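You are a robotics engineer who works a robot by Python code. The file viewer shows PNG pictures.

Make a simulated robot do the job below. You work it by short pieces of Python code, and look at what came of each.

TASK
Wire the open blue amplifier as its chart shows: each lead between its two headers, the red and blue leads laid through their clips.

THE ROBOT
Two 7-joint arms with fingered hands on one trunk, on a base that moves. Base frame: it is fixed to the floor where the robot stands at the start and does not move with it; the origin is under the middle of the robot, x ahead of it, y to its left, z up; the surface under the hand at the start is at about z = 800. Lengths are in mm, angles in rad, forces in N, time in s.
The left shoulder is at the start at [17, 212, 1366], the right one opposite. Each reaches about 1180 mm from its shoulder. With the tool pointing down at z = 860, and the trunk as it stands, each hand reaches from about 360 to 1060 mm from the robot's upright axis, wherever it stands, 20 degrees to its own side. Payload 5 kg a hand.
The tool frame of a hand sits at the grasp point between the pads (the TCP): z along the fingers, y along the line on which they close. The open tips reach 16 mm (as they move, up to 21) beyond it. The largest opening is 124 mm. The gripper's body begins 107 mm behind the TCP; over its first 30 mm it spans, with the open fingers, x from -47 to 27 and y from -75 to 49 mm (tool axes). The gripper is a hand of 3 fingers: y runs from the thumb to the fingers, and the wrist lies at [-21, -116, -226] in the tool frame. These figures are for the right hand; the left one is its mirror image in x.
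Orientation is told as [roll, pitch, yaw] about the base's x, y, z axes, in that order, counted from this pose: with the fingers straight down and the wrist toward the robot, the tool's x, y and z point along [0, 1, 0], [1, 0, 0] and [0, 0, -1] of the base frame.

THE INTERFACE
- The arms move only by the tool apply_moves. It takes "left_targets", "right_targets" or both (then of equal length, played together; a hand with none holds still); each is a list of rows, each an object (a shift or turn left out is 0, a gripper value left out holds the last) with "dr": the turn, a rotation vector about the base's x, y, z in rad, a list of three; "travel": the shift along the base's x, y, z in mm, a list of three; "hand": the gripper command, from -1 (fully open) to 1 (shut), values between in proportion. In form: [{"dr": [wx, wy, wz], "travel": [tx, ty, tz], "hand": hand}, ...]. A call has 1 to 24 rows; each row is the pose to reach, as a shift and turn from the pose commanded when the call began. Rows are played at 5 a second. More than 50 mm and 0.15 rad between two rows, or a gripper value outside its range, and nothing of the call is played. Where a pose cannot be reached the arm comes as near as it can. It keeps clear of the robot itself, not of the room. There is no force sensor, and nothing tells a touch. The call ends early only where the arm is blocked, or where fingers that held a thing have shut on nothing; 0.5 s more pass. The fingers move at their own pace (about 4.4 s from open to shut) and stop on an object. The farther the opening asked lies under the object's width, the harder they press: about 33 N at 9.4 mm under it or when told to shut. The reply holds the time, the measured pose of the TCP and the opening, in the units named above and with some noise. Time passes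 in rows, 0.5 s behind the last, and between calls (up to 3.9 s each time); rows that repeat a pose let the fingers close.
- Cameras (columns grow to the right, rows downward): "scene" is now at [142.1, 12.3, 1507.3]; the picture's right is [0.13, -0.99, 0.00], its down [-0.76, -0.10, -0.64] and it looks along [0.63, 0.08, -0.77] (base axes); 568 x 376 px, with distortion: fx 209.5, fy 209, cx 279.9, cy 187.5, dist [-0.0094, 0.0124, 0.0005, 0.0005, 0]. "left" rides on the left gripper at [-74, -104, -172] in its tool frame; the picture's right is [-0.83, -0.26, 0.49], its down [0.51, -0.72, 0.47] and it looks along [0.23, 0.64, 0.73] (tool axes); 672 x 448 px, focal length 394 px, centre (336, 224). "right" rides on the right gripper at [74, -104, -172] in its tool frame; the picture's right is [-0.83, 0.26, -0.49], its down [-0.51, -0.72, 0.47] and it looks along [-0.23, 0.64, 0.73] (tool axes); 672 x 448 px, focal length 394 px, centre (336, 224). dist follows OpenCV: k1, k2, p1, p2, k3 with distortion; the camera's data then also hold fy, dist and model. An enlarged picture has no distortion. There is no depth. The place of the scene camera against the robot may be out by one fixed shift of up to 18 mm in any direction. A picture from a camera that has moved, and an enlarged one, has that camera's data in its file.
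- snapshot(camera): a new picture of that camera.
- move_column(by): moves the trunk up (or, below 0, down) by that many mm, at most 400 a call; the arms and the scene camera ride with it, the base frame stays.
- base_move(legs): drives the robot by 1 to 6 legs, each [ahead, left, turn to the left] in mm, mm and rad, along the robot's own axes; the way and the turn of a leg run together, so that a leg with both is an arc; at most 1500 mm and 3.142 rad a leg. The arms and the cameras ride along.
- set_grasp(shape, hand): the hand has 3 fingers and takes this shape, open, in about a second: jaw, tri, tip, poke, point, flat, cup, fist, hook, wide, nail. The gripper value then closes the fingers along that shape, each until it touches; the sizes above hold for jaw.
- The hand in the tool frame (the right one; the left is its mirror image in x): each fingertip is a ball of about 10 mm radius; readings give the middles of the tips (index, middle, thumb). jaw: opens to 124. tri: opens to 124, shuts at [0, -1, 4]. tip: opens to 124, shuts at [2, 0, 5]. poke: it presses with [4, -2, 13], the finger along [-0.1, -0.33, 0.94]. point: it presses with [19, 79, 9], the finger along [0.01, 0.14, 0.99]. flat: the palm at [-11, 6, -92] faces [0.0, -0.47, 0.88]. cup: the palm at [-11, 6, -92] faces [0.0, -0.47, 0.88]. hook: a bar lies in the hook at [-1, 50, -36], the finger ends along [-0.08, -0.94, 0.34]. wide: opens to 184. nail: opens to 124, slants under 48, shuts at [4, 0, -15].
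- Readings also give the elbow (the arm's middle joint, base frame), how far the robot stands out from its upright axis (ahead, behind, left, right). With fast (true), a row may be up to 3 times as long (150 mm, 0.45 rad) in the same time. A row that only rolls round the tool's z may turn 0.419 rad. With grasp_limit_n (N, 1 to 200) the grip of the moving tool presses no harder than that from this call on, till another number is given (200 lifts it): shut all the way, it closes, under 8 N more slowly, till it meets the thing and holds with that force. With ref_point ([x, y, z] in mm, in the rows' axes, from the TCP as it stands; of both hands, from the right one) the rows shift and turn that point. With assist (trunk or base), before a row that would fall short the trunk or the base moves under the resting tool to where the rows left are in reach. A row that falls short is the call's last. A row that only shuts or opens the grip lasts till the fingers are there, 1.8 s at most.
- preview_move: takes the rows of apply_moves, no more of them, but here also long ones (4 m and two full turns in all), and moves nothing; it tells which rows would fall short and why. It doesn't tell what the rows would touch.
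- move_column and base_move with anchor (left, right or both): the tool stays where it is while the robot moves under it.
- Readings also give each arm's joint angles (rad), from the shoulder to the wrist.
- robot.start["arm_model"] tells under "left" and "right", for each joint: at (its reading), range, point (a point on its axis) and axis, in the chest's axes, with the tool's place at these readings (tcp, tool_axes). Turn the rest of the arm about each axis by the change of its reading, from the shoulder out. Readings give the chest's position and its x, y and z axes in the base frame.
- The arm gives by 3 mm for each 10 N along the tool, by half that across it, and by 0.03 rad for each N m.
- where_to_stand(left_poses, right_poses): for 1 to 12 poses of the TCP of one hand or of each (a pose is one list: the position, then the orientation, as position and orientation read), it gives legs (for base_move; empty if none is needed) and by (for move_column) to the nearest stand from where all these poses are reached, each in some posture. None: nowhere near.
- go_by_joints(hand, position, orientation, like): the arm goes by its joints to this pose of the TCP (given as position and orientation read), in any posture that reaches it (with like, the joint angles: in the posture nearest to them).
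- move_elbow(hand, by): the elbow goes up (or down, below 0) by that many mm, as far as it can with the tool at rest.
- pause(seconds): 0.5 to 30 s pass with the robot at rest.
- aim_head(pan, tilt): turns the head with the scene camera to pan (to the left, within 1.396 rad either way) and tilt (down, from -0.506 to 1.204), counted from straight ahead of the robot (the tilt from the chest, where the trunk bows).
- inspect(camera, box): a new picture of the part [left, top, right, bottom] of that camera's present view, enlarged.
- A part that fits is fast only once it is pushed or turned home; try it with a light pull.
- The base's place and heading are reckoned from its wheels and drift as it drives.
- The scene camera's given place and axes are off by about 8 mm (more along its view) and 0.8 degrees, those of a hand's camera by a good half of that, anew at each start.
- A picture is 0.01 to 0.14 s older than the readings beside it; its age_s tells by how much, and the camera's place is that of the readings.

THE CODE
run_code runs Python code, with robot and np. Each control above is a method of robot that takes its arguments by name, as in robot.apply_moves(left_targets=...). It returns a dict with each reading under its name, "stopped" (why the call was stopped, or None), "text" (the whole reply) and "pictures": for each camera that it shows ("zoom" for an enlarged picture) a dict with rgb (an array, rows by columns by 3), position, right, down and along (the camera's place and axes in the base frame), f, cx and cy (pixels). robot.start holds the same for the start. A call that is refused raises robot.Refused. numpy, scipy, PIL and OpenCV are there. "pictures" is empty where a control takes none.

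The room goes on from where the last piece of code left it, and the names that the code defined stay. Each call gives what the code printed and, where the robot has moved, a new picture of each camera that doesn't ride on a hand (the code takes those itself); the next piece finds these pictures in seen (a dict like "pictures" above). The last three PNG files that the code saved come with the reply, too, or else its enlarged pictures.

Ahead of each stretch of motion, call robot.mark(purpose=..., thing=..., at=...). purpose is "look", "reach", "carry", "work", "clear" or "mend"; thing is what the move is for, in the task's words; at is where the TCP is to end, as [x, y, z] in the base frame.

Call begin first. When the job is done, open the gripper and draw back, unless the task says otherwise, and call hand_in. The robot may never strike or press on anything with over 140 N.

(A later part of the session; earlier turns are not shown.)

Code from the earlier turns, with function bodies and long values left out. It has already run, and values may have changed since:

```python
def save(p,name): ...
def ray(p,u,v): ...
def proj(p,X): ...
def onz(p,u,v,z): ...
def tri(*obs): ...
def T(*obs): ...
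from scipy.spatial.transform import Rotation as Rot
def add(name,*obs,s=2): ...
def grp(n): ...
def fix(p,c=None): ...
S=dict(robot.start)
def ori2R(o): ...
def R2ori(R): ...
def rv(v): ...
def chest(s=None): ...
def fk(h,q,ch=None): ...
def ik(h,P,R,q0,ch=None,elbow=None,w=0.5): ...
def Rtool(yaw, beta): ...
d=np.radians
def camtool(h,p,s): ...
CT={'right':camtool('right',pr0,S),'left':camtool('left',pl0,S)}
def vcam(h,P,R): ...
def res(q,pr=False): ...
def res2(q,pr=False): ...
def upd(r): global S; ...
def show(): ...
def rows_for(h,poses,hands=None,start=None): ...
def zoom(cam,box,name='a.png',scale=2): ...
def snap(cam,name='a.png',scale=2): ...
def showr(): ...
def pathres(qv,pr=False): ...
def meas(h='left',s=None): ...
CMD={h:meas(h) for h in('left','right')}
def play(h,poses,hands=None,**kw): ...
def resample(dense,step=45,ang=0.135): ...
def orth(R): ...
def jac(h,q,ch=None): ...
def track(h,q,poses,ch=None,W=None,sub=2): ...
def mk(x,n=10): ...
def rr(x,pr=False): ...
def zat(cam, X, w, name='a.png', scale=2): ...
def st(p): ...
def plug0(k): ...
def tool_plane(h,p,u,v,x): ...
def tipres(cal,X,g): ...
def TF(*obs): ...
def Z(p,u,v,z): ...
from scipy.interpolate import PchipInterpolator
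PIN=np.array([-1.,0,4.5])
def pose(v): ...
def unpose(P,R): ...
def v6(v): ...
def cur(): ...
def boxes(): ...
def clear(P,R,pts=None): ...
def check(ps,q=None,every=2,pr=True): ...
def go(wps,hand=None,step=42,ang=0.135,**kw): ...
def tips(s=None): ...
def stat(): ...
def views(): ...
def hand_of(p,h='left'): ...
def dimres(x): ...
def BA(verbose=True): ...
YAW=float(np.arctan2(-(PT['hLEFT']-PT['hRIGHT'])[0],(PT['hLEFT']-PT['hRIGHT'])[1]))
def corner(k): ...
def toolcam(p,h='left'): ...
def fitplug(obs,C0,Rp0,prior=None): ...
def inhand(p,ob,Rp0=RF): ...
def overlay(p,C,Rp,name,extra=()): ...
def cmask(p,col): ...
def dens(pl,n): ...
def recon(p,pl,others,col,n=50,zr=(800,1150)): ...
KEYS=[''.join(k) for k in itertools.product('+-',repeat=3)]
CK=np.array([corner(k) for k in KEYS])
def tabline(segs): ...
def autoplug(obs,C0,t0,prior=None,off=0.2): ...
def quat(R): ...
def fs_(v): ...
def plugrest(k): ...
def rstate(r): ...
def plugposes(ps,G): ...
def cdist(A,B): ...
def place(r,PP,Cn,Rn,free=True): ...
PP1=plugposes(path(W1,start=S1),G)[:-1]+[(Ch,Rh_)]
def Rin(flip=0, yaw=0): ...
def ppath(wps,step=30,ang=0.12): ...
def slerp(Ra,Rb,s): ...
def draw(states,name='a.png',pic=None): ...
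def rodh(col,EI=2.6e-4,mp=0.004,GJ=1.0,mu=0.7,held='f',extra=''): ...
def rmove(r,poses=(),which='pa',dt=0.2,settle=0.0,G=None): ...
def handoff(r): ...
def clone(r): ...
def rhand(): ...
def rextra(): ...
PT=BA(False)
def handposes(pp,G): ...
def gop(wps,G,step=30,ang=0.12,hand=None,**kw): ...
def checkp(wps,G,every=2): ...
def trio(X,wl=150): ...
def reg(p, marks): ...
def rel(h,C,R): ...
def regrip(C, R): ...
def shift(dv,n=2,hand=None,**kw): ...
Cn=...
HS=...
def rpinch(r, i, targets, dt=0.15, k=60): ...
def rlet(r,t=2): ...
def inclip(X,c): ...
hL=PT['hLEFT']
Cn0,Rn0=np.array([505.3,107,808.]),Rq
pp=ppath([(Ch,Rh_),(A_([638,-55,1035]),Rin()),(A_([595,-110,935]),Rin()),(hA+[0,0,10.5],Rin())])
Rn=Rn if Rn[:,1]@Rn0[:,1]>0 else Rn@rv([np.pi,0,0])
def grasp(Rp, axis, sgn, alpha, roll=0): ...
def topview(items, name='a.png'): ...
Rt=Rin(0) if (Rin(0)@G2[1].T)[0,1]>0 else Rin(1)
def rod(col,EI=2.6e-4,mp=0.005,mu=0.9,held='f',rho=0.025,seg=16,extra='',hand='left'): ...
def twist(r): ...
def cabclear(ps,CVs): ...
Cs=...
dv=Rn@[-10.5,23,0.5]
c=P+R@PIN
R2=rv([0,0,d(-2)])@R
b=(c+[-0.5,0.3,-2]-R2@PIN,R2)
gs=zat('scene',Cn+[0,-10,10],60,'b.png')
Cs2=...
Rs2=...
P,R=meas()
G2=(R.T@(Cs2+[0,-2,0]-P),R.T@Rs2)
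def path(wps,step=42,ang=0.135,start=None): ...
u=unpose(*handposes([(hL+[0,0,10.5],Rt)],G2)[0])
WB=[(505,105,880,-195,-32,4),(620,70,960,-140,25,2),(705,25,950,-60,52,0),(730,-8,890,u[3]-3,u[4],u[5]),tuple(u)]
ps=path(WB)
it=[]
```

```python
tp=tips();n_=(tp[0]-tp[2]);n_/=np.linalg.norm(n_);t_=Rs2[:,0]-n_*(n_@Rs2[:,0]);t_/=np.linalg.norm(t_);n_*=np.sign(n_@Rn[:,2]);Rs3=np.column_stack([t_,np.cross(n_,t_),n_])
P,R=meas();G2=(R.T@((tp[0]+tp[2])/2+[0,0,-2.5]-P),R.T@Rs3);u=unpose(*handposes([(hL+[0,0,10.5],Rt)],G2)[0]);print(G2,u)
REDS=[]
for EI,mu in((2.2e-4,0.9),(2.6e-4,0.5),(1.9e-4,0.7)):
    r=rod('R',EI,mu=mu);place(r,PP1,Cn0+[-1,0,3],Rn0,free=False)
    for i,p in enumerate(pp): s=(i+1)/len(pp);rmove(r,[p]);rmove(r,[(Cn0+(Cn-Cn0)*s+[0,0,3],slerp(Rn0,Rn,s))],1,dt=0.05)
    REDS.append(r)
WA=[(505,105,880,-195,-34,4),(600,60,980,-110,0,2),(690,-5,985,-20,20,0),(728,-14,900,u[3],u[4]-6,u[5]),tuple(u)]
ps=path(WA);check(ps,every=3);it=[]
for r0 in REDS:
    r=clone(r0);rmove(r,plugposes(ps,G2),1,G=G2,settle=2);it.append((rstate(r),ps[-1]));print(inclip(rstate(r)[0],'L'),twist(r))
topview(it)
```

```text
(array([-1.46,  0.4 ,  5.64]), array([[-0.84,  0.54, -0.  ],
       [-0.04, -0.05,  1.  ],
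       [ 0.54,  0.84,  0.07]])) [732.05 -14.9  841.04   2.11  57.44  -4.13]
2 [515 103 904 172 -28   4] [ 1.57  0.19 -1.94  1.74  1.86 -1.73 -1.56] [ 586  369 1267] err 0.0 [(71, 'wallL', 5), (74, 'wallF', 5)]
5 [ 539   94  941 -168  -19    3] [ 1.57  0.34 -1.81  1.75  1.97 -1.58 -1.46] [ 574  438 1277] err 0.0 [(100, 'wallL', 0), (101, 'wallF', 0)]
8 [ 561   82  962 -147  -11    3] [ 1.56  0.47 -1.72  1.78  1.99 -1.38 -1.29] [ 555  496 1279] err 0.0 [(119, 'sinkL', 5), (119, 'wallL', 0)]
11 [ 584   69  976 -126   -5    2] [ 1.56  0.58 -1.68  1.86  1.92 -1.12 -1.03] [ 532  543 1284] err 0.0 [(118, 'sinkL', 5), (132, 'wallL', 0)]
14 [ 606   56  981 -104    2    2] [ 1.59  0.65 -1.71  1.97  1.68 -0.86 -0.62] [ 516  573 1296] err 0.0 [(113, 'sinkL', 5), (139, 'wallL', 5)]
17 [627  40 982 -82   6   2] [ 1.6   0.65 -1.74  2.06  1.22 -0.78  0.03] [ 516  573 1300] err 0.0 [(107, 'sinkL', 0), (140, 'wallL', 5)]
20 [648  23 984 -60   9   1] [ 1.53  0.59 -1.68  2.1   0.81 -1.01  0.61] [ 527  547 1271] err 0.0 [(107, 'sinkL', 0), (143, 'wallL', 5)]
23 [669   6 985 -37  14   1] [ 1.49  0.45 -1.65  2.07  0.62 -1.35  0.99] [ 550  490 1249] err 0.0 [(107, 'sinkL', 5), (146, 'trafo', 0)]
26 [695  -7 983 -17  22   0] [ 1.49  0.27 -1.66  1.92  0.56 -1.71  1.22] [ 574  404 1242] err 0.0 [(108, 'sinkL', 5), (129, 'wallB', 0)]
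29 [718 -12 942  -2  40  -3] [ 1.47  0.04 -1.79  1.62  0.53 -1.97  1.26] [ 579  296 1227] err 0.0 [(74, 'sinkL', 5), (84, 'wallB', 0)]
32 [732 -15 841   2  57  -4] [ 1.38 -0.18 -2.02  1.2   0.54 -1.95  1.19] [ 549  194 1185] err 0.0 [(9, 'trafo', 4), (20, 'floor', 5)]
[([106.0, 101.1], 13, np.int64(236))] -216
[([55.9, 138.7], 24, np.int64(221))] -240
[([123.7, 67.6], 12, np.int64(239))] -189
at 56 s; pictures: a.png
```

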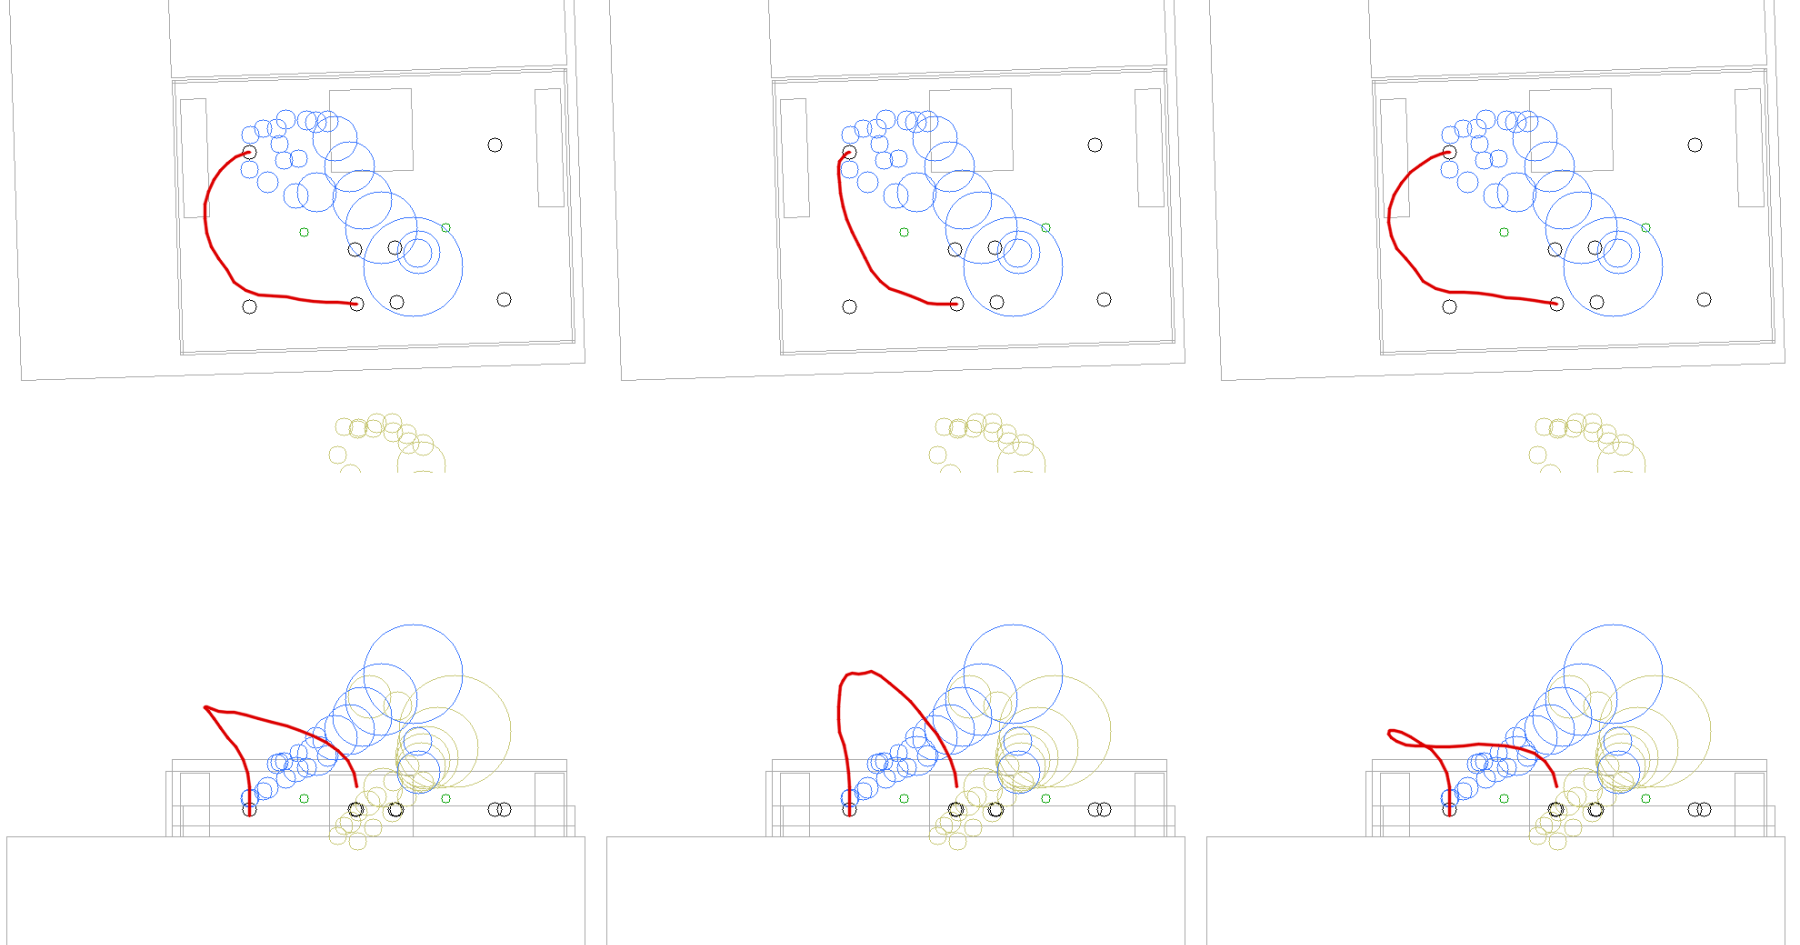

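```python
robot.mark(purpose='carry',thing='red lead to header LEFT',at=(hL+[0,0,15]).tolist())
play('left',ps[:24]);stat();views()
gl=zat('left',tips()[[0,2]].mean(0),160,'a.png');gs=zoom('scene',[170,100,380,290],'b.png');snap('right','c.png')
```

```text
t 61.1 None cmd [669.39   5.86 984.69 -37.36  13.67   0.69] meas [669.52   4.87 986.19 -37.38  13.41   0.35] w 8.0 tips [[-2.8, 12.2, 4.3], [12.7, -2.7, -71.6], [-9.2, -15.5, 4.3]] q [1.496, 0.457, -1.653, 2.075, 0.614, -1.347, 1.0] elb [554.3, 491.7, 1253.7]
at 63 s; pictures: scene, a.png, b.png, c.png
```

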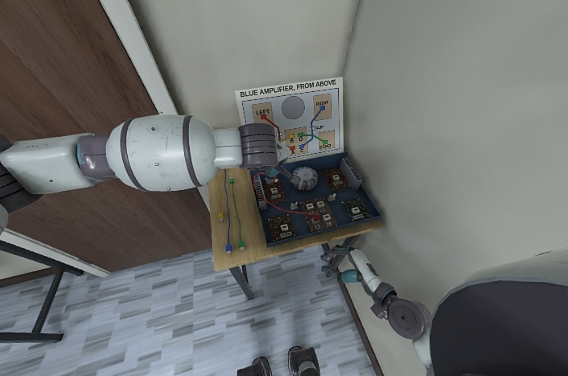

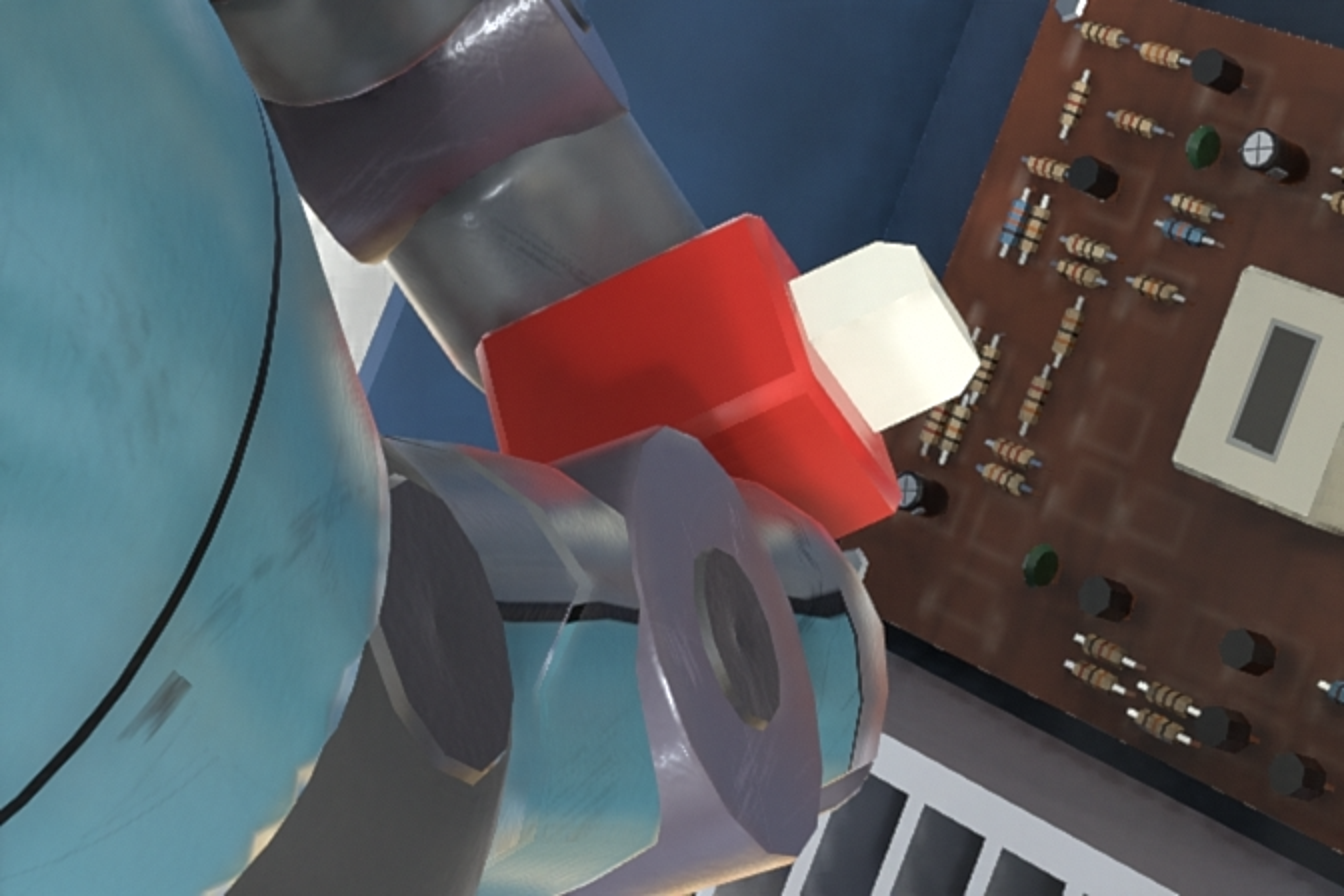

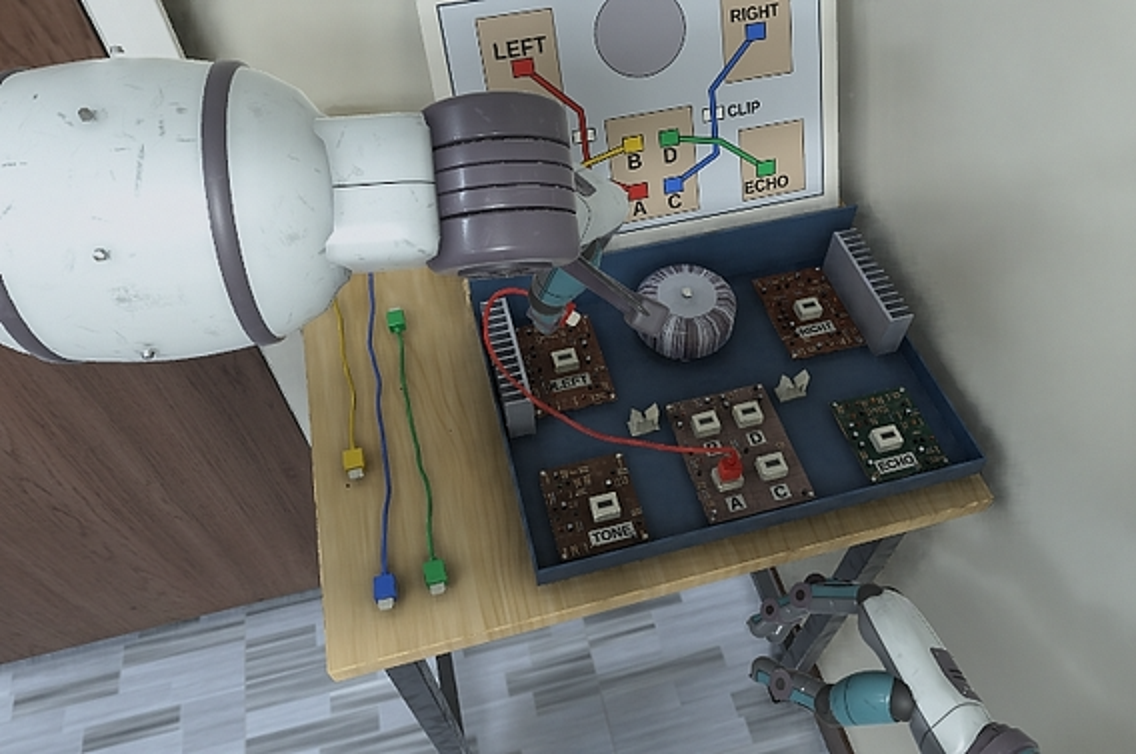

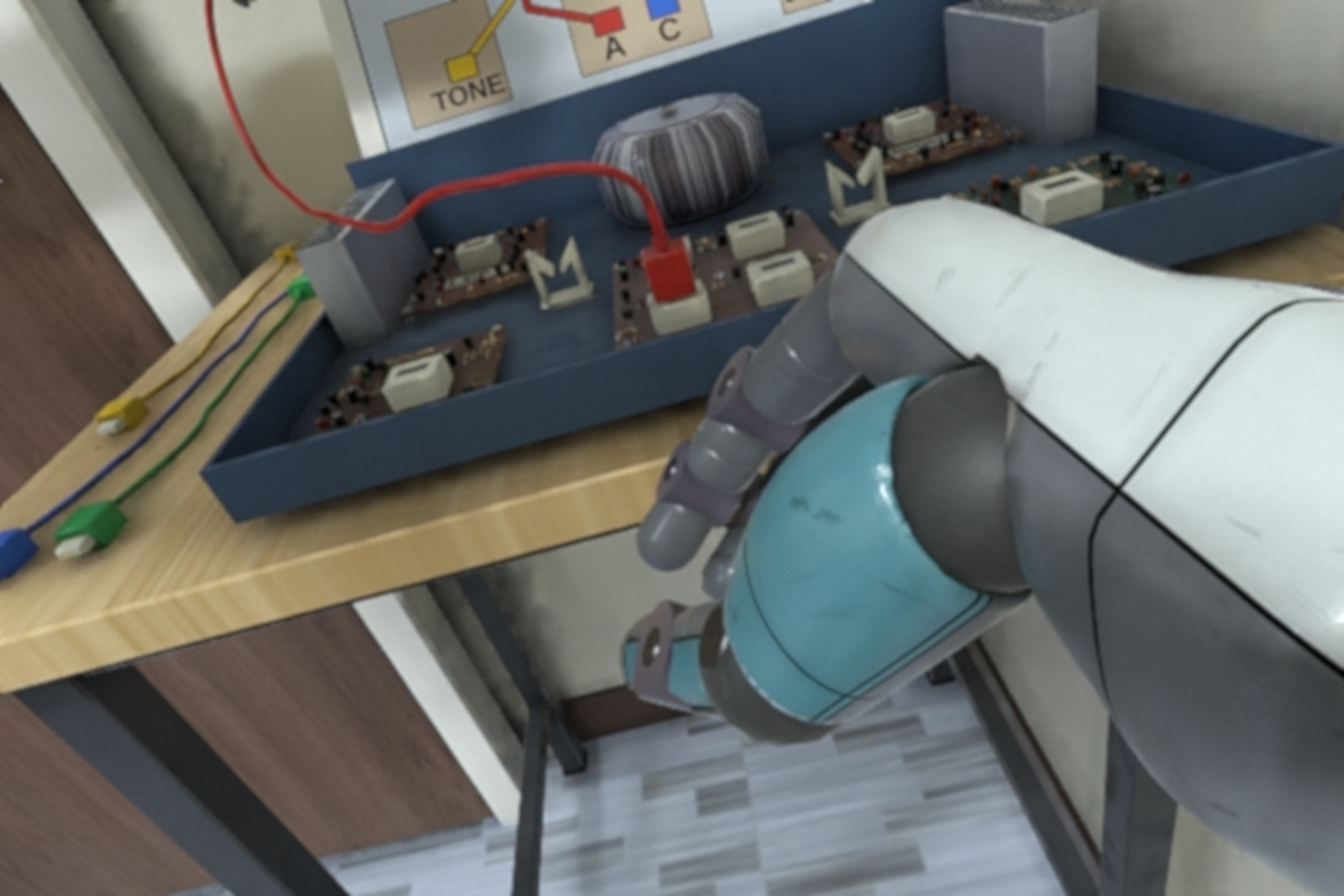

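```python
def near_sym(R,Rref): return R if R[:,1]@Rref[:,1]>0 else R@rv([np.pi,0,0])
def inhand2(p,pts_,lab,G0,axis):
    tp=np.array(p['S']['left_fingertips']);mid=(tp[0]+tp[2])/2;q=toolcam(p);C,R=G0
    for it_ in range(3):
        U=proj(q,C+CK@R.T).T*2;ob={KEYS[int(np.argmin(np.linalg.norm(U-u_,axis=1)))]:u_ for u_ in pts_};ob.update(lab)
        C,R=fitplug([(q,ob)],C,R,lambda C,R:[((mid-C)@R)[axis]/0.7])
    print(ob,'plug in tool',C,'turn',np.degrees(Rot.from_matrix(G0[1].T@R).as_rotvec()),'tips in plug',(tp[[0,2]]-C)@R);return C,R
print({k:proj(toolcam(gl),G2[0]+G2[1]@corner(k)).round()*2 for k in KEYS})
G3=inhand2(gl,[(479,340),(753,213),(803,380),(899,508)],{},(G2[0]+[-4,0,0],rv([0,0,d(-12)])@G2[1]),2)
overlay(toolcam(gl),*G3,'a.png')
u=unpose(*handposes([(hL+[0,0,10],Rt)],G3)[0]);print(u,clear(*pose(u)))
```

```text
{'+++': array([728., 428.]), '++-': array([778., 596.]), '+-+': array([740., 272.]), '+--': array([794., 442.]), '-++': array([446., 480.]), '-+-': array([486., 652.]), '--+': array([444., 322.]), '---': array([484., 498.])}
fit rms mm 0.2 max 0.52
fit rms mm 0.2 max 0.52
fit rms mm 0.2 max 0.52
{'--+': (479, 340), '+-+': (753, 213), '+++': (803, 380), '++-': (899, 508)} plug in tool [-7.59 -0.92  4.61] turn [ -3.43  -1.66 -10.86] tips in plug [[ -1.84  -1.18  13.8 ]
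 [ -1.56   1.96 -14.45]]
[735.   -12.19 845.39 -35.45  65.06  28.22] [(-12, 'trafo', 4), (20, 'floor', 0)]
at 63 s; pictures: a.png
```

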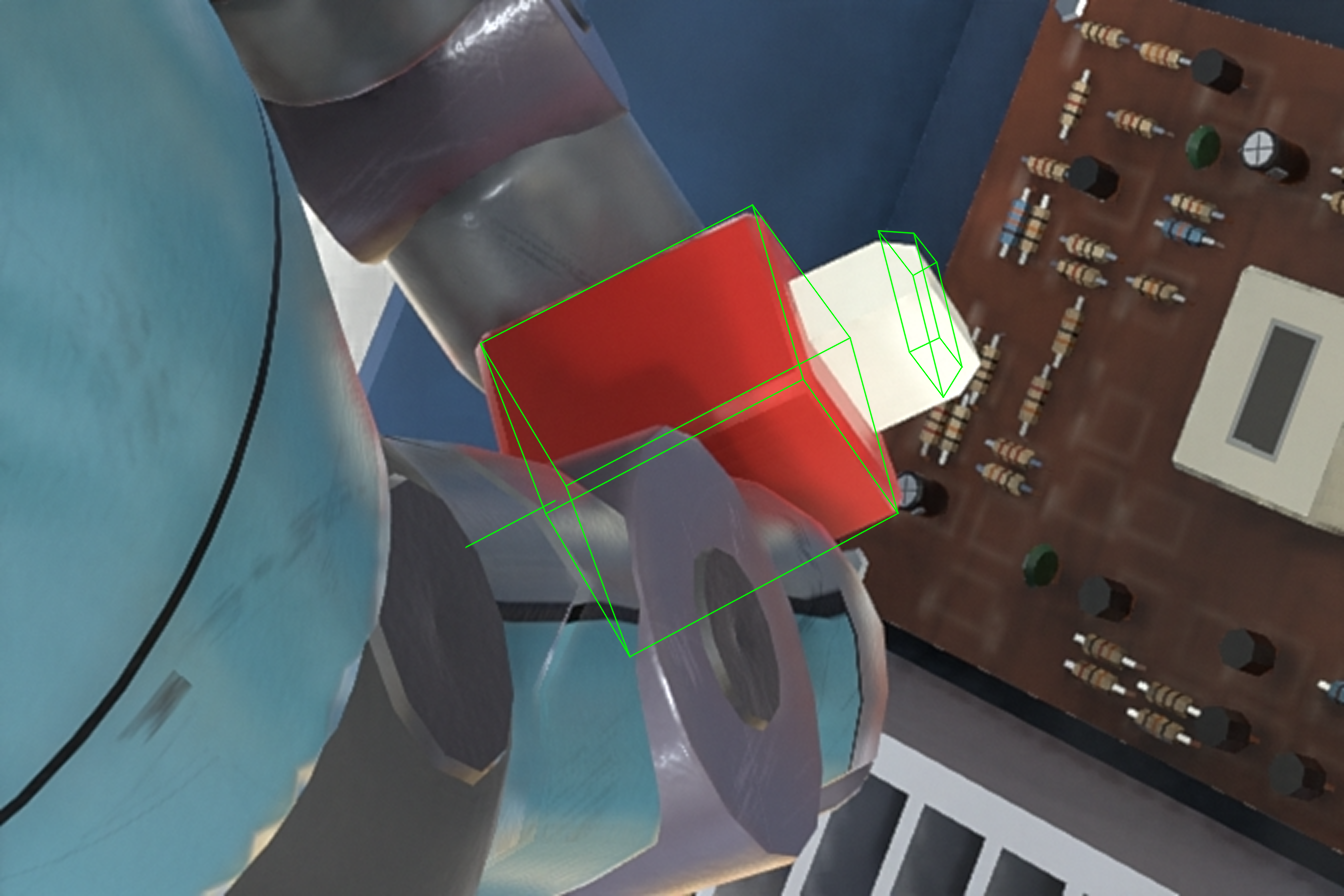

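```python
G3=inhand2(gl,[],{'--+':(479,340),'+-+':(753,213),'+--':(803,380),'++-':(899,508),'s-+':(880,241),'t-+':(914,246),'t+-':(980,364),'s+-':(962,392)},(G2[0]+[-4,0,0],rv([0,0,d(-12)])@G2[1]),2)
overlay(toolcam(gl),*G3,'a.png')
u=unpose(*handposes([(hL+[0,0,10],Rt)],G3)[0]);P,R=pose(u);print(u,clear(P,R),'cam',P+R@CT['left'][0],'wrist',P+R@HS[18,:3])
w=[(hL+[-25,8,135],slerp(CMD['left'][1]@G3[1],Rt,0.45)),(hL+[0,0,60],Rt),(hL+[0,0,26],Rt)]
checkp(w+[(hL+[0,0,5],Rt)],G3)
q=np.array(S['left_joint angles']);P,R=CMD['left'];ps=handposes(ppath([(P+R@G3[0],R@G3[1])]+w+[(hL+[0,0,5],Rt)]),G3)
for ez in(1150,1080,1020):
    q,e=ik('left',P,R,q,elbow=np.array([400,560,ez-60]),w=0.01);print('elbow',fk('left',q)[2][3]);check(ps,q,every=100)
```

```text
fit rms mm 0.18 max 0.39
fit rms mm 0.17 max 0.4
fit rms mm 0.17 max 0.4
{'--+': (479, 340), '+-+': (753, 213), '+--': (803, 380), '++-': (899, 508), 's-+': (880, 241), 't-+': (914, 246), 't+-': (980, 364), 's+-': (962, 392)} plug in tool [-7.83 -0.89  4.  ] turn [  3.45  11.15 -24.18] tips in plug [[ -5.04  -0.04  13.09]
 [  1.49   1.23 -14.55]]
[733.41 -12.86 846.27   0.3   82.56  -2.97] [(-27, 'table', 19), (-26, 'trafo', 15)] cam [ 621.35 -192.42  796.22] wrist [ 606.8  -232.99  897.11]
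1 [688   3 982 -33  25   4] [ 1.54  0.32 -1.71  1.98  0.6  -1.56  1.01] [ 574  429 1264] err 0.0 [(106, 'sinkL', 5), (134, 'wallB', 0)]
3 [703   0 975 -29  37   6] [ 1.56  0.19 -1.78  1.85  0.58 -1.74  1.02] [ 587  367 1269] err 0.0 [(100, 'sinkL', 5), (117, 'wallB', 0)]
5 [714  -3 965 -26  49   8] [ 1.56  0.06 -1.86  1.7   0.57 -1.89  1.  ] [ 590  305 1267] err 0.0 [(92, 'sinkL', 5), (102, 'wallB', 0)]
7 [722  -6 954 -21  61   9] [ 1.59 -0.09 -2.    1.53  0.63 -1.98  1.02] [ 586  236 1275] err 0.0 [(83, 'sinkL', 5), (88, 'wallB', 0)]
9 [728 -10 937 -15  73   8] [ 1.62 -0.28 -2.22  1.3   0.8  -2.    1.06] [ 567  154 1288] err 0.0 [(69, 'wallB', 2), (70, 'sinkL', 5)]
11 [733 -13 898   0  83  -3] [ 1.5  -0.38 -2.37  1.02  0.78 -2.    0.98] [ 537  113 1233] err 25.0 [(12, 'floor', 19), (24, 'table', 19)]
13 [733 -13 841   0  83  -3] [ 1.32 -0.4  -2.31  0.84  0.59 -2.01  0.91] [ 502  101 1165] err 0.5 [(-32, 'table', 19), (-31, 'trafo', 15)]
elbow [ 477.49  463.85 1084.73]
13 [733 -13 841   0  83  -3] [ 1.32 -0.4  -2.31  0.84  0.59 -2.01  0.91] [ 502  101 1165] err 0.5 [(-32, 'table', 19), (-31, 'trafo', 15)]
elbow [ 454.74  445.98 1049.86]
13 [733 -13 841   0  83  -3] [ 1.32 -0.4  -2.31  0.84  0.59 -2.01  0.91] [ 502  101 1165] err 0.5 [(-32, 'table', 19), (-31, 'trafo', 15)]
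elbow [ 437.48  430.51 1026.74]
13 [733 -13 841   0  83  -3] [ 0.8  -0.31 -1.22  0.84 -0.9  -1.92  0.34] [ 391  136 1011] err 0.0 [(-32, 'table', 19), (-31, 'trafo', 15)]
at 63 s; pictures: a.png
```

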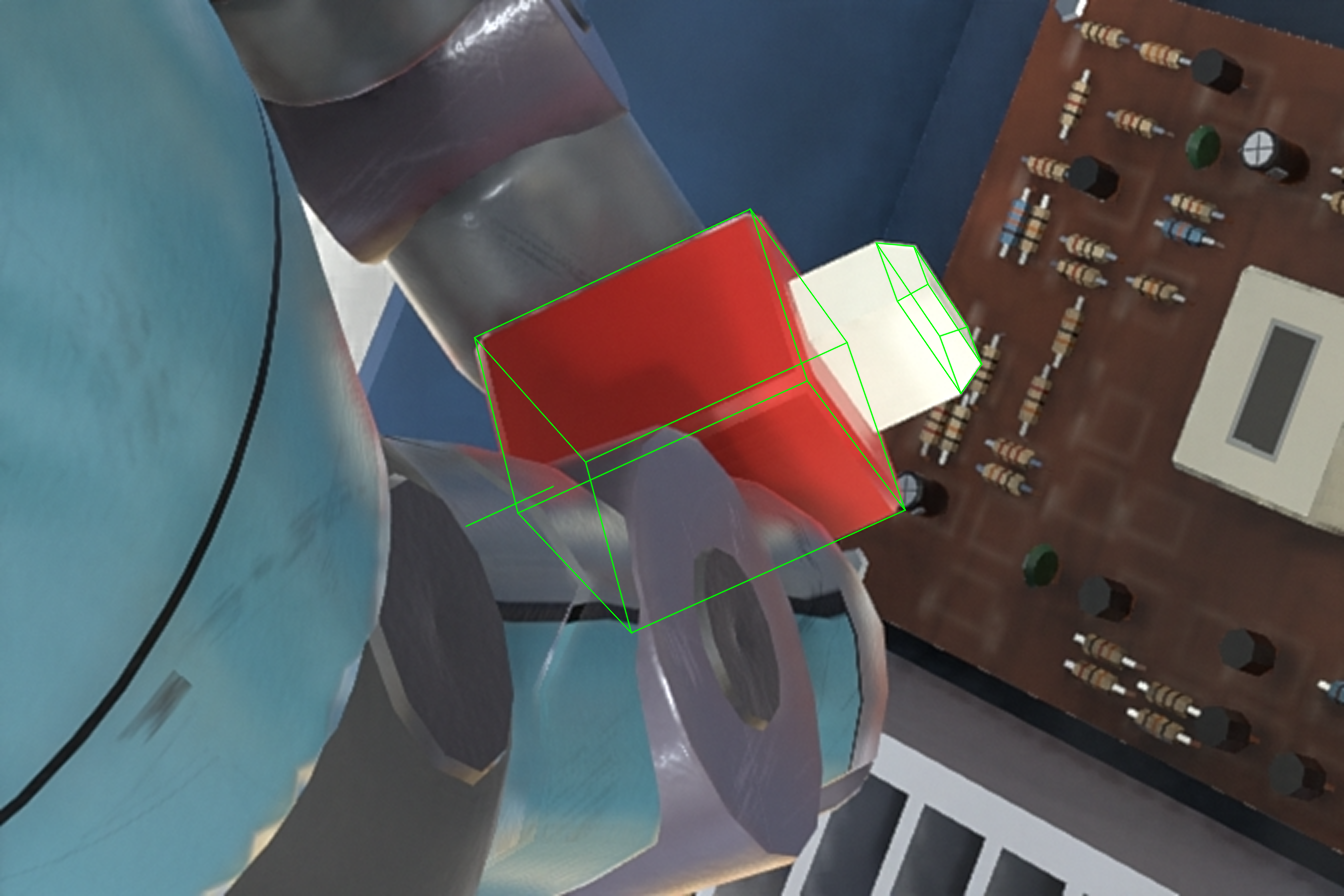

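```python
P,R=meas();gs=zat('scene',P+R@G3[0],40,'b.png');overlay(fix(gs),P+R@G3[0],R@G3[1],'c.png')
gl2=zat('left',tips()[[0,2]].mean(0),160,'a.png');overlay(toolcam(gl2),*G3,'a.png')
print(Rot.from_matrix(G3[1]).as_matrix())
```

```text
[[-0.99  0.13  0.  ]
 [-0.01 -0.08  1.  ]
 [ 0.13  0.99  0.08]]
at 68 s; pictures: b.png, c.png, a.png
```

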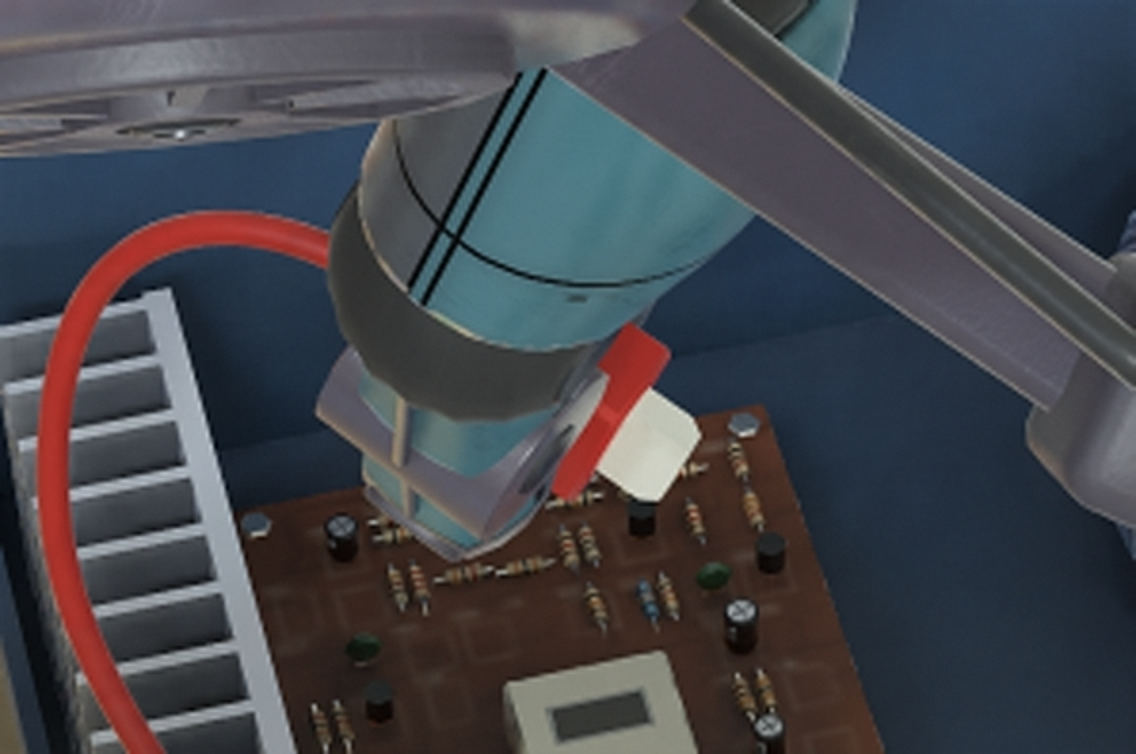

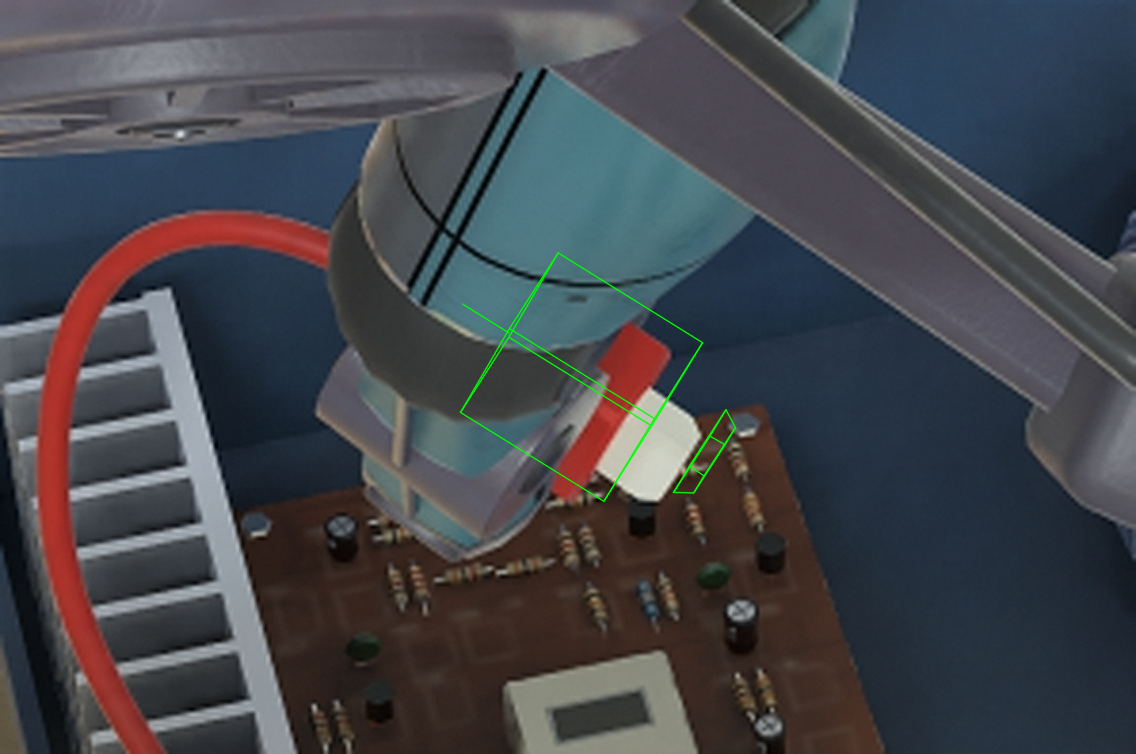

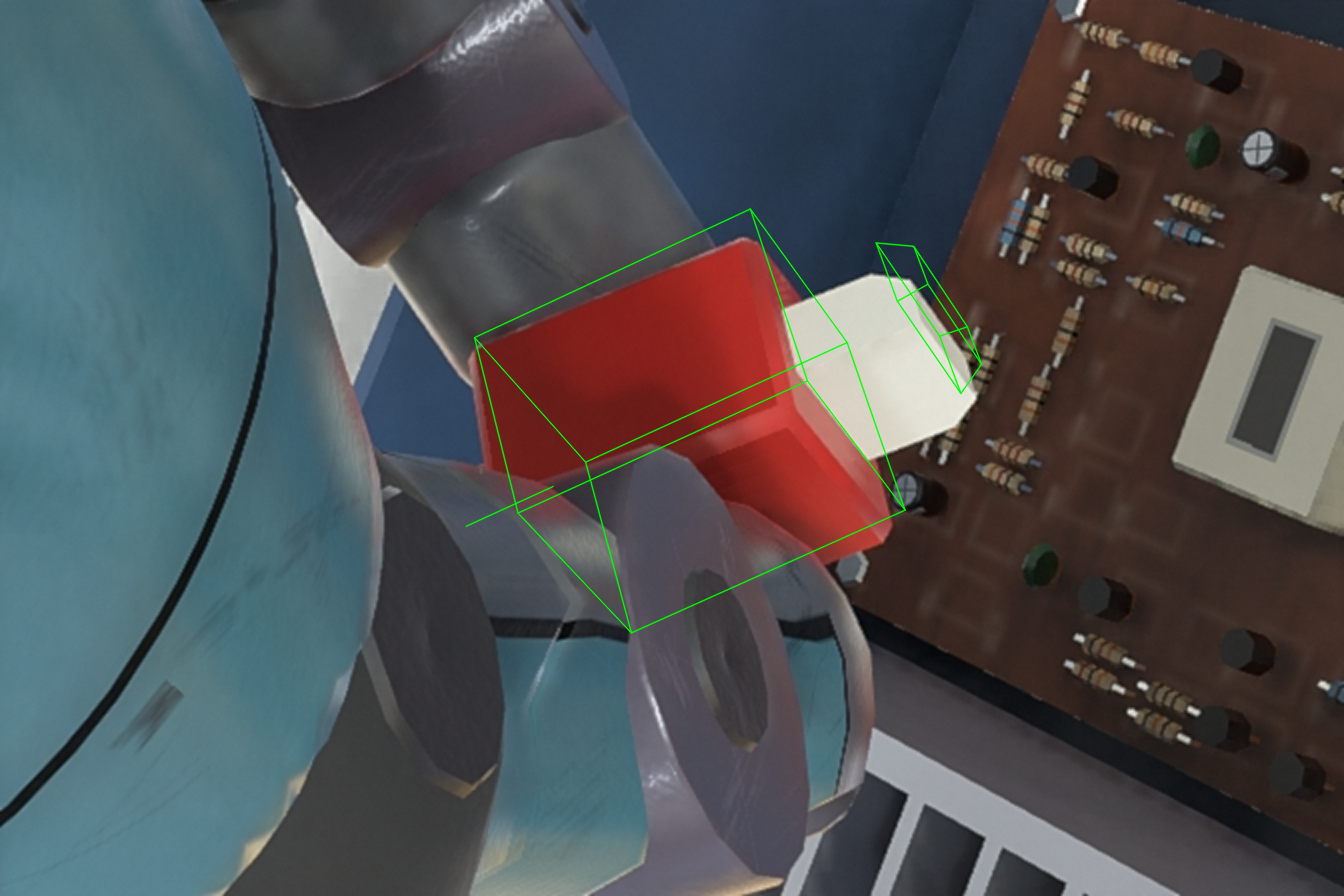

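```python
G3=inhand2(gl2,[],{'--+':(471,352),'+-+':(747,237),'+--':(793,410),'++-':(891,535),'s-+':(873,274),'t-+':(909,280),'t+-':(976,397),'s+-':(956,425)},G3,2)
Ra=rv([0,0,YAW]);A0=np.degrees(YAW)
TK=[a+b for a in 'st' for b in('++','+-','-+','--')];TC=np.array([corner(k) for k in TK])
def report(P,R,G,h):
    L=(P+R@G[0]+TC@(R@G[1]).T-PT[h])@Ra;Bd=(P+R@G[0]+CK@(R@G[1]).T-PT[h])@Ra
    print('tongue rightmost',L[L[:,1].argmin()],'lowest',L[L[:,2].argmin()],'mean x',L[:,0].mean().round(1),'body lowest',Bd[Bd[:,2].argmin()],'body rightmost',Bd[Bd[:,1].argmin()],'t',Ra.T@R@G[1][:,0])
v=np.r_[hL+Ra@[1,31,27],A0,55,-3];report(*pose(v),G3,'hLEFT')
w=[(700,5,975,-17,27,0),(725,12,915,-2,48,-2),tuple(v)];check(path(w))
robot.mark(purpose='mend',thing='right the red plug in the fingers at header LEFT',at=pose(v)[0].tolist())
go(w,step=35);views();gl,gs,gr=trio(hL+[0,10,12],170)
```

```text
fit rms mm 0.1 max 0.23
fit rms mm 0.1 max 0.23
fit rms mm 0.1 max 0.23
{'--+': (471, 352), '+-+': (747, 237), '+--': (793, 410), '++-': (891, 535), 's-+': (873, 274), 't-+': (909, 280), 't+-': (976, 397), 's+-': (956, 425)} plug in tool [-6.58 -1.42  4.84] turn [ 0.05  2.95 -0.39] tips in plug [[ -4.59  -1.09  13.34]
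 [  3.35   0.21 -13.93]]
tongue rightmost [ 0.29 15.14  8.66] lowest [ 0.05 24.23  3.83] mean x -1.3 body lowest [ 5.58 31.25  9.19] body rightmost [ 5.99 15.88 17.35] t [-0.05 -0.47 -0.88]
1 [689   5 981 -24  21   0] [ 1.5   0.33 -1.68  1.98  0.56 -1.6   1.14] [ 569  435 1248] err 0.0 [(103, 'sinkL', 5), (132, 'wallB', 0)]
3 [707   6 968 -13  32   0] [ 1.5   0.2  -1.73  1.83  0.54 -1.82  1.21] [ 581  371 1244] err 0.0 [(91, 'sinkL', 5), (109, 'wallB', 0)]
5 [721  10 931  -4  44  -2] [ 1.47  0.05 -1.83  1.61  0.52 -1.96  1.21] [ 580  304 1227] err 0.0 [(55, 'sinkL', 5), (74, 'wallB', 0)]
7 [733  17 857   2  55  -3] [ 1.39 -0.07 -1.94  1.33  0.49 -1.98  1.18] [ 560  243 1186] err 0.0 [(4, 'sinkL', 5), (30, 'wallB', 2)]
t 70.6 None cmd [732.57  16.81 856.55   1.72  55.    -3.  ] meas [732.46  16.51 859.1    1.42  54.91  -2.99] w 8.9 tips [[-2.8, 13.3, 5.3], [13.7, -2.0, -70.8], [-3.5, -14.9, 3.5]] q [1.346, -0.054, -1.885, 1.346, 0.408, -2.009, 1.136] elb [554.0, 252.7, 1169.4]
at 73 s; pictures: scene, a.png, b.png, c.png
```

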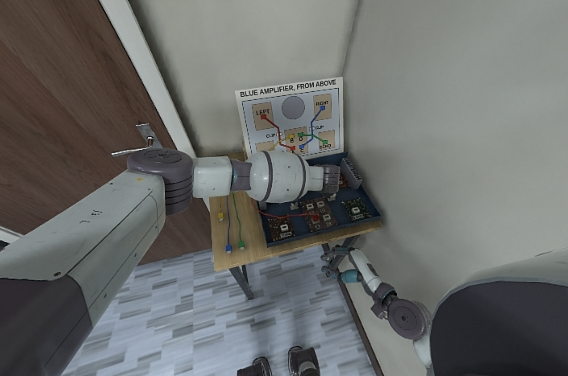

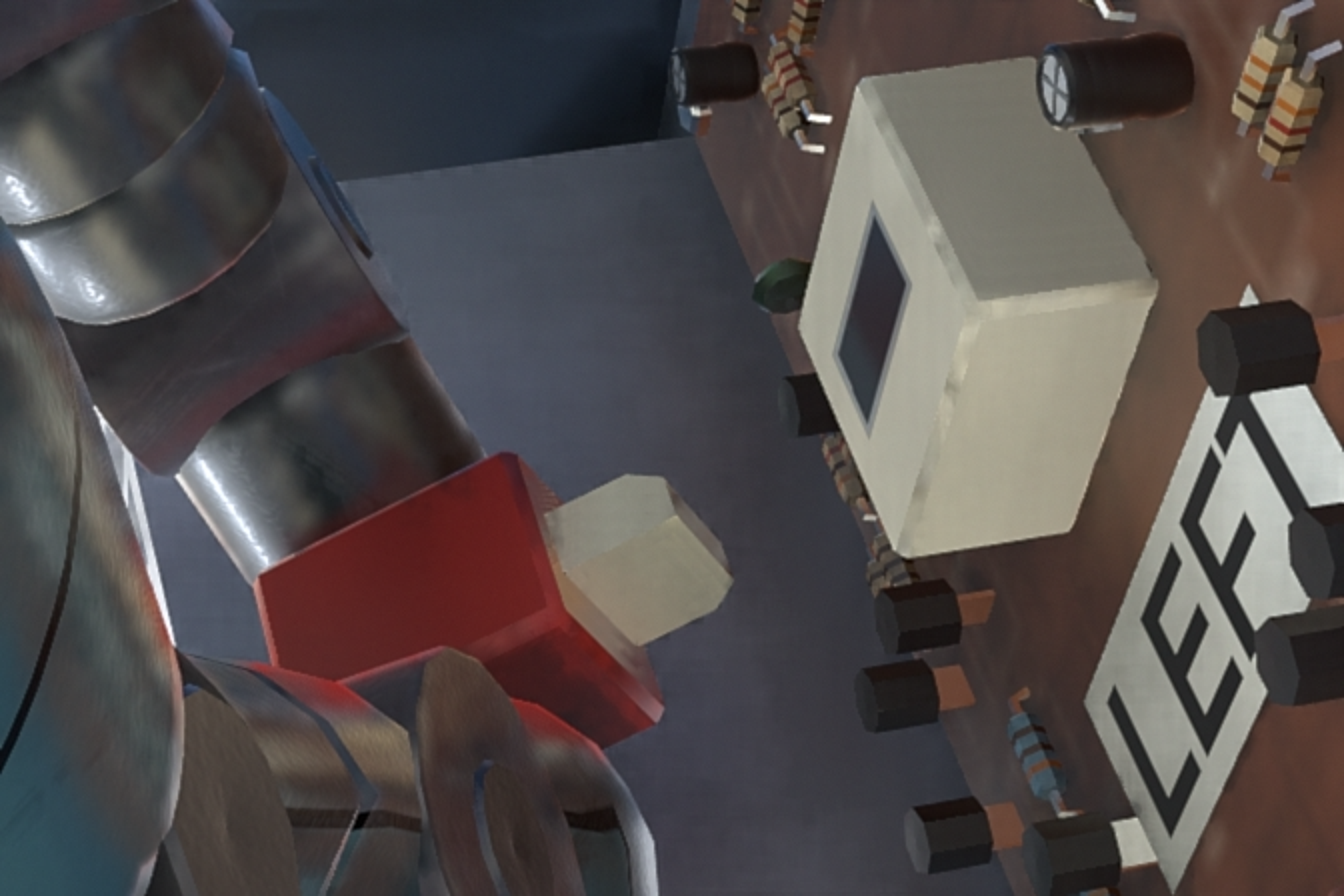

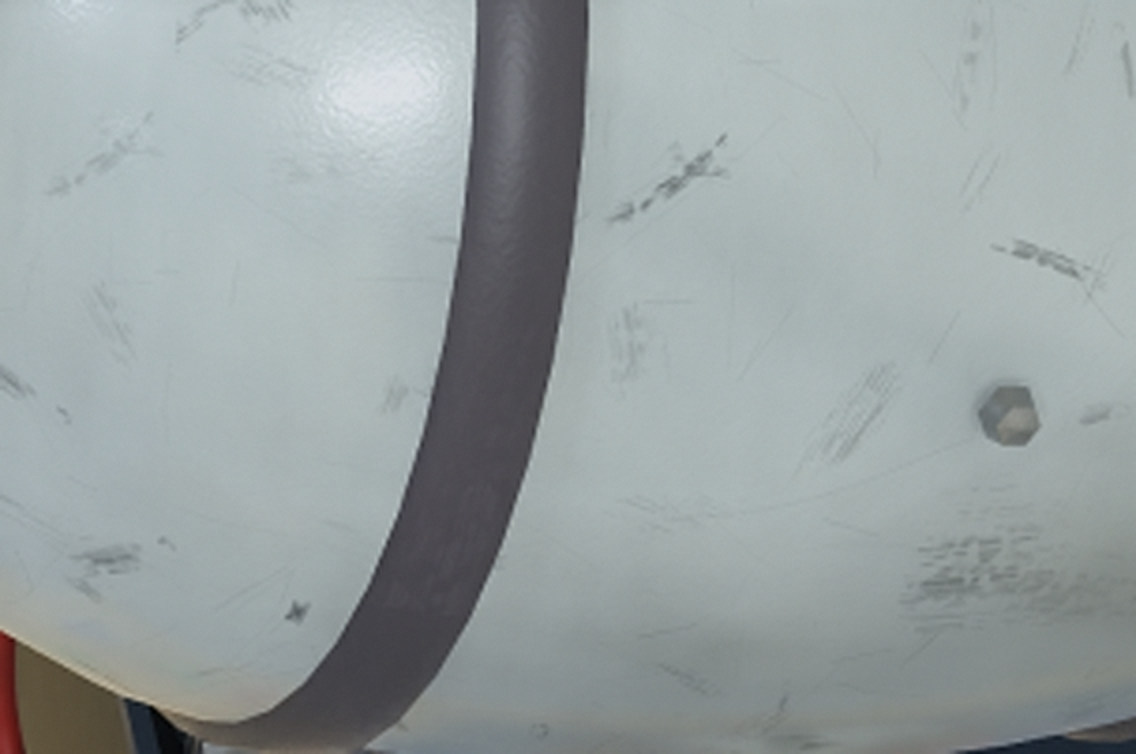

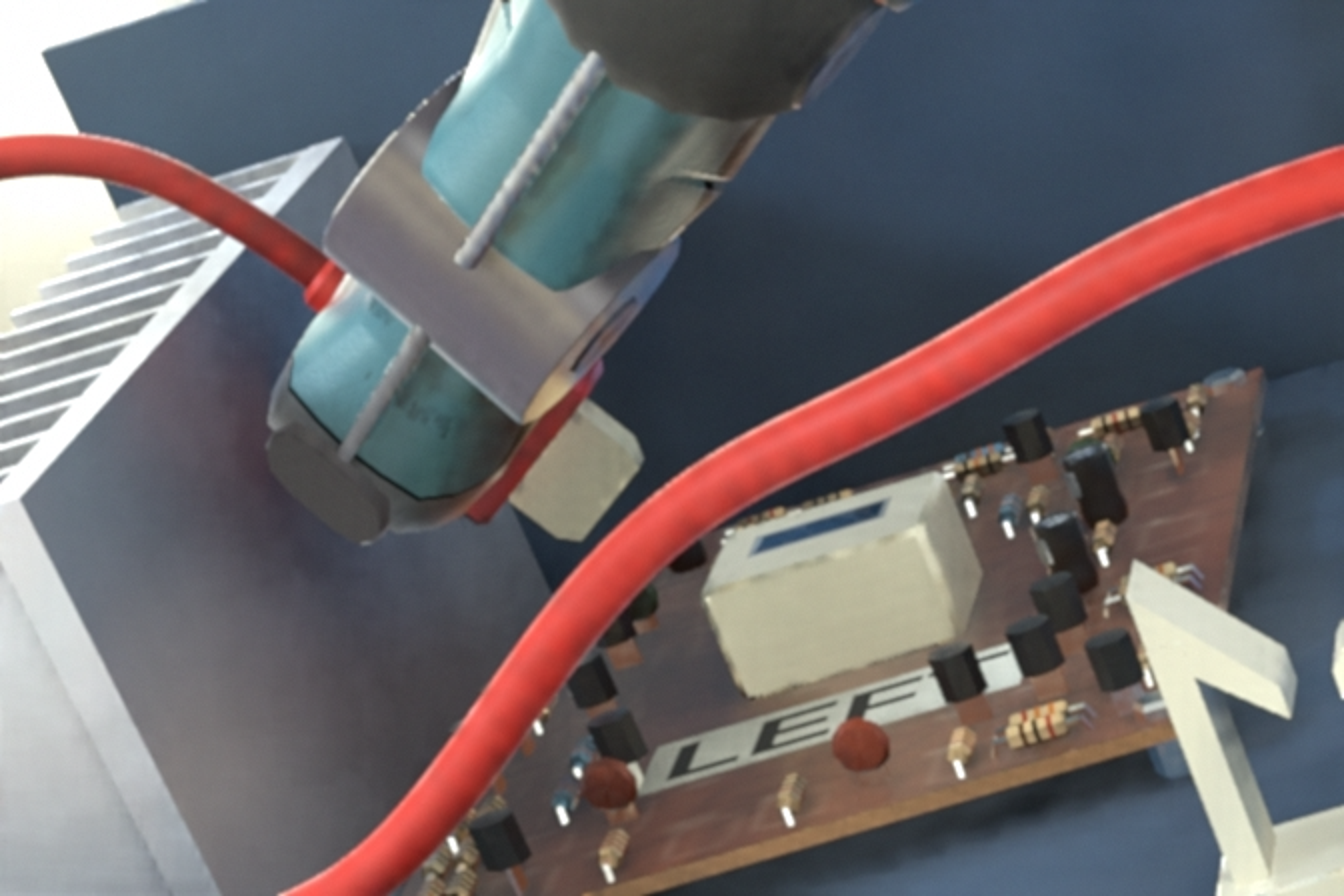

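```python
def slot(h,sx,sy): return PT[h]+Ra@[3.3*sx,7.2*sy,0]
ql_=reg(gl,[(slot('hLEFT',1,-1),(873,201)),(slot('hLEFT',-1,-1),(913,277)),(slot('hLEFT',-1,1),(868,437)),(slot('hLEFT',1,1),(833,356))]);qr_=reg(gr,[('hLEFT',(820,527))])
ol={'--+':(255,580),'+-+':(510,452),'+--':(560,611),'++-':(663,716),'s-+':(627,474),'t-+':(664,478),'t+-':(733,578),'s+-':(717,609),'s--':(647,535)}
G3=inhand2(gl,[],ol,G3,2);P,R=meas()
Cp,Rp=fitplug([(ql_,ol),(qr_,{'++-':(487,524),'t+-':(581,541),'s+-':(556,538),'t--':(641,463)})],P+R@G3[0],R@G3[1])
rel('hLEFT',Cp,Rp);GC=regrip(Cp,Rp);report(*CMD['left'],GC,'hLEFT');print('tips',(Cp+((np.array(S['left_fingertips'])[[0,2]]-G3[0])@G3[1])@Rp.T-hL)@Ra)
snap('right','b.png');zoom('scene',[215,165,365,280],'c.png')
```

```text
left reg [-1.03  0.27  0.91  0.45 -0.59  0.07] res [ 0.27  0.51 -1.11  2.3   0.2  -1.98  0.5  -0.94]
right reg [-0.22  0.26  0.01 -0.44 -0.37 -0.21] res [-0.07  0.08]
fit rms mm 0.15 max 0.29
fit rms mm 0.15 max 0.29
fit rms mm 0.15 max 0.29
{'--+': (255, 580), '+-+': (510, 452), '+--': (560, 611), '++-': (663, 716), 's-+': (627, 474), 't-+': (664, 478), 't+-': (733, 578), 's+-': (717, 609), 's--': (647, 535)} plug in tool [-6.41 -0.77  5.76] turn [ 2.4  -3.19 -2.99] tips in plug [[ -3.62  -0.7   14.06]
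 [ -3.07  -1.56 -14.19]]
fit rms mm 0.22 max 0.55
tongue tip from slot [-0.74 18.37  8.86] centre [-0.75 27.75 24.22] turn xyz [-31.42  -0.26  -0.83]
tongue rightmost [ 0.68 13.96 11.56] lowest [-2.16 22.78  6.17] mean x -0.7 body lowest [-7.31 30.2  11.36] body rightmost [ 5.82 15.19 20.54] t [ 0.   -0.52 -0.85]
tips [[ 13.29  28.87  27.79]
 [-14.96  28.21  27.54]]
at 77 s; pictures: b.png, c.png
```

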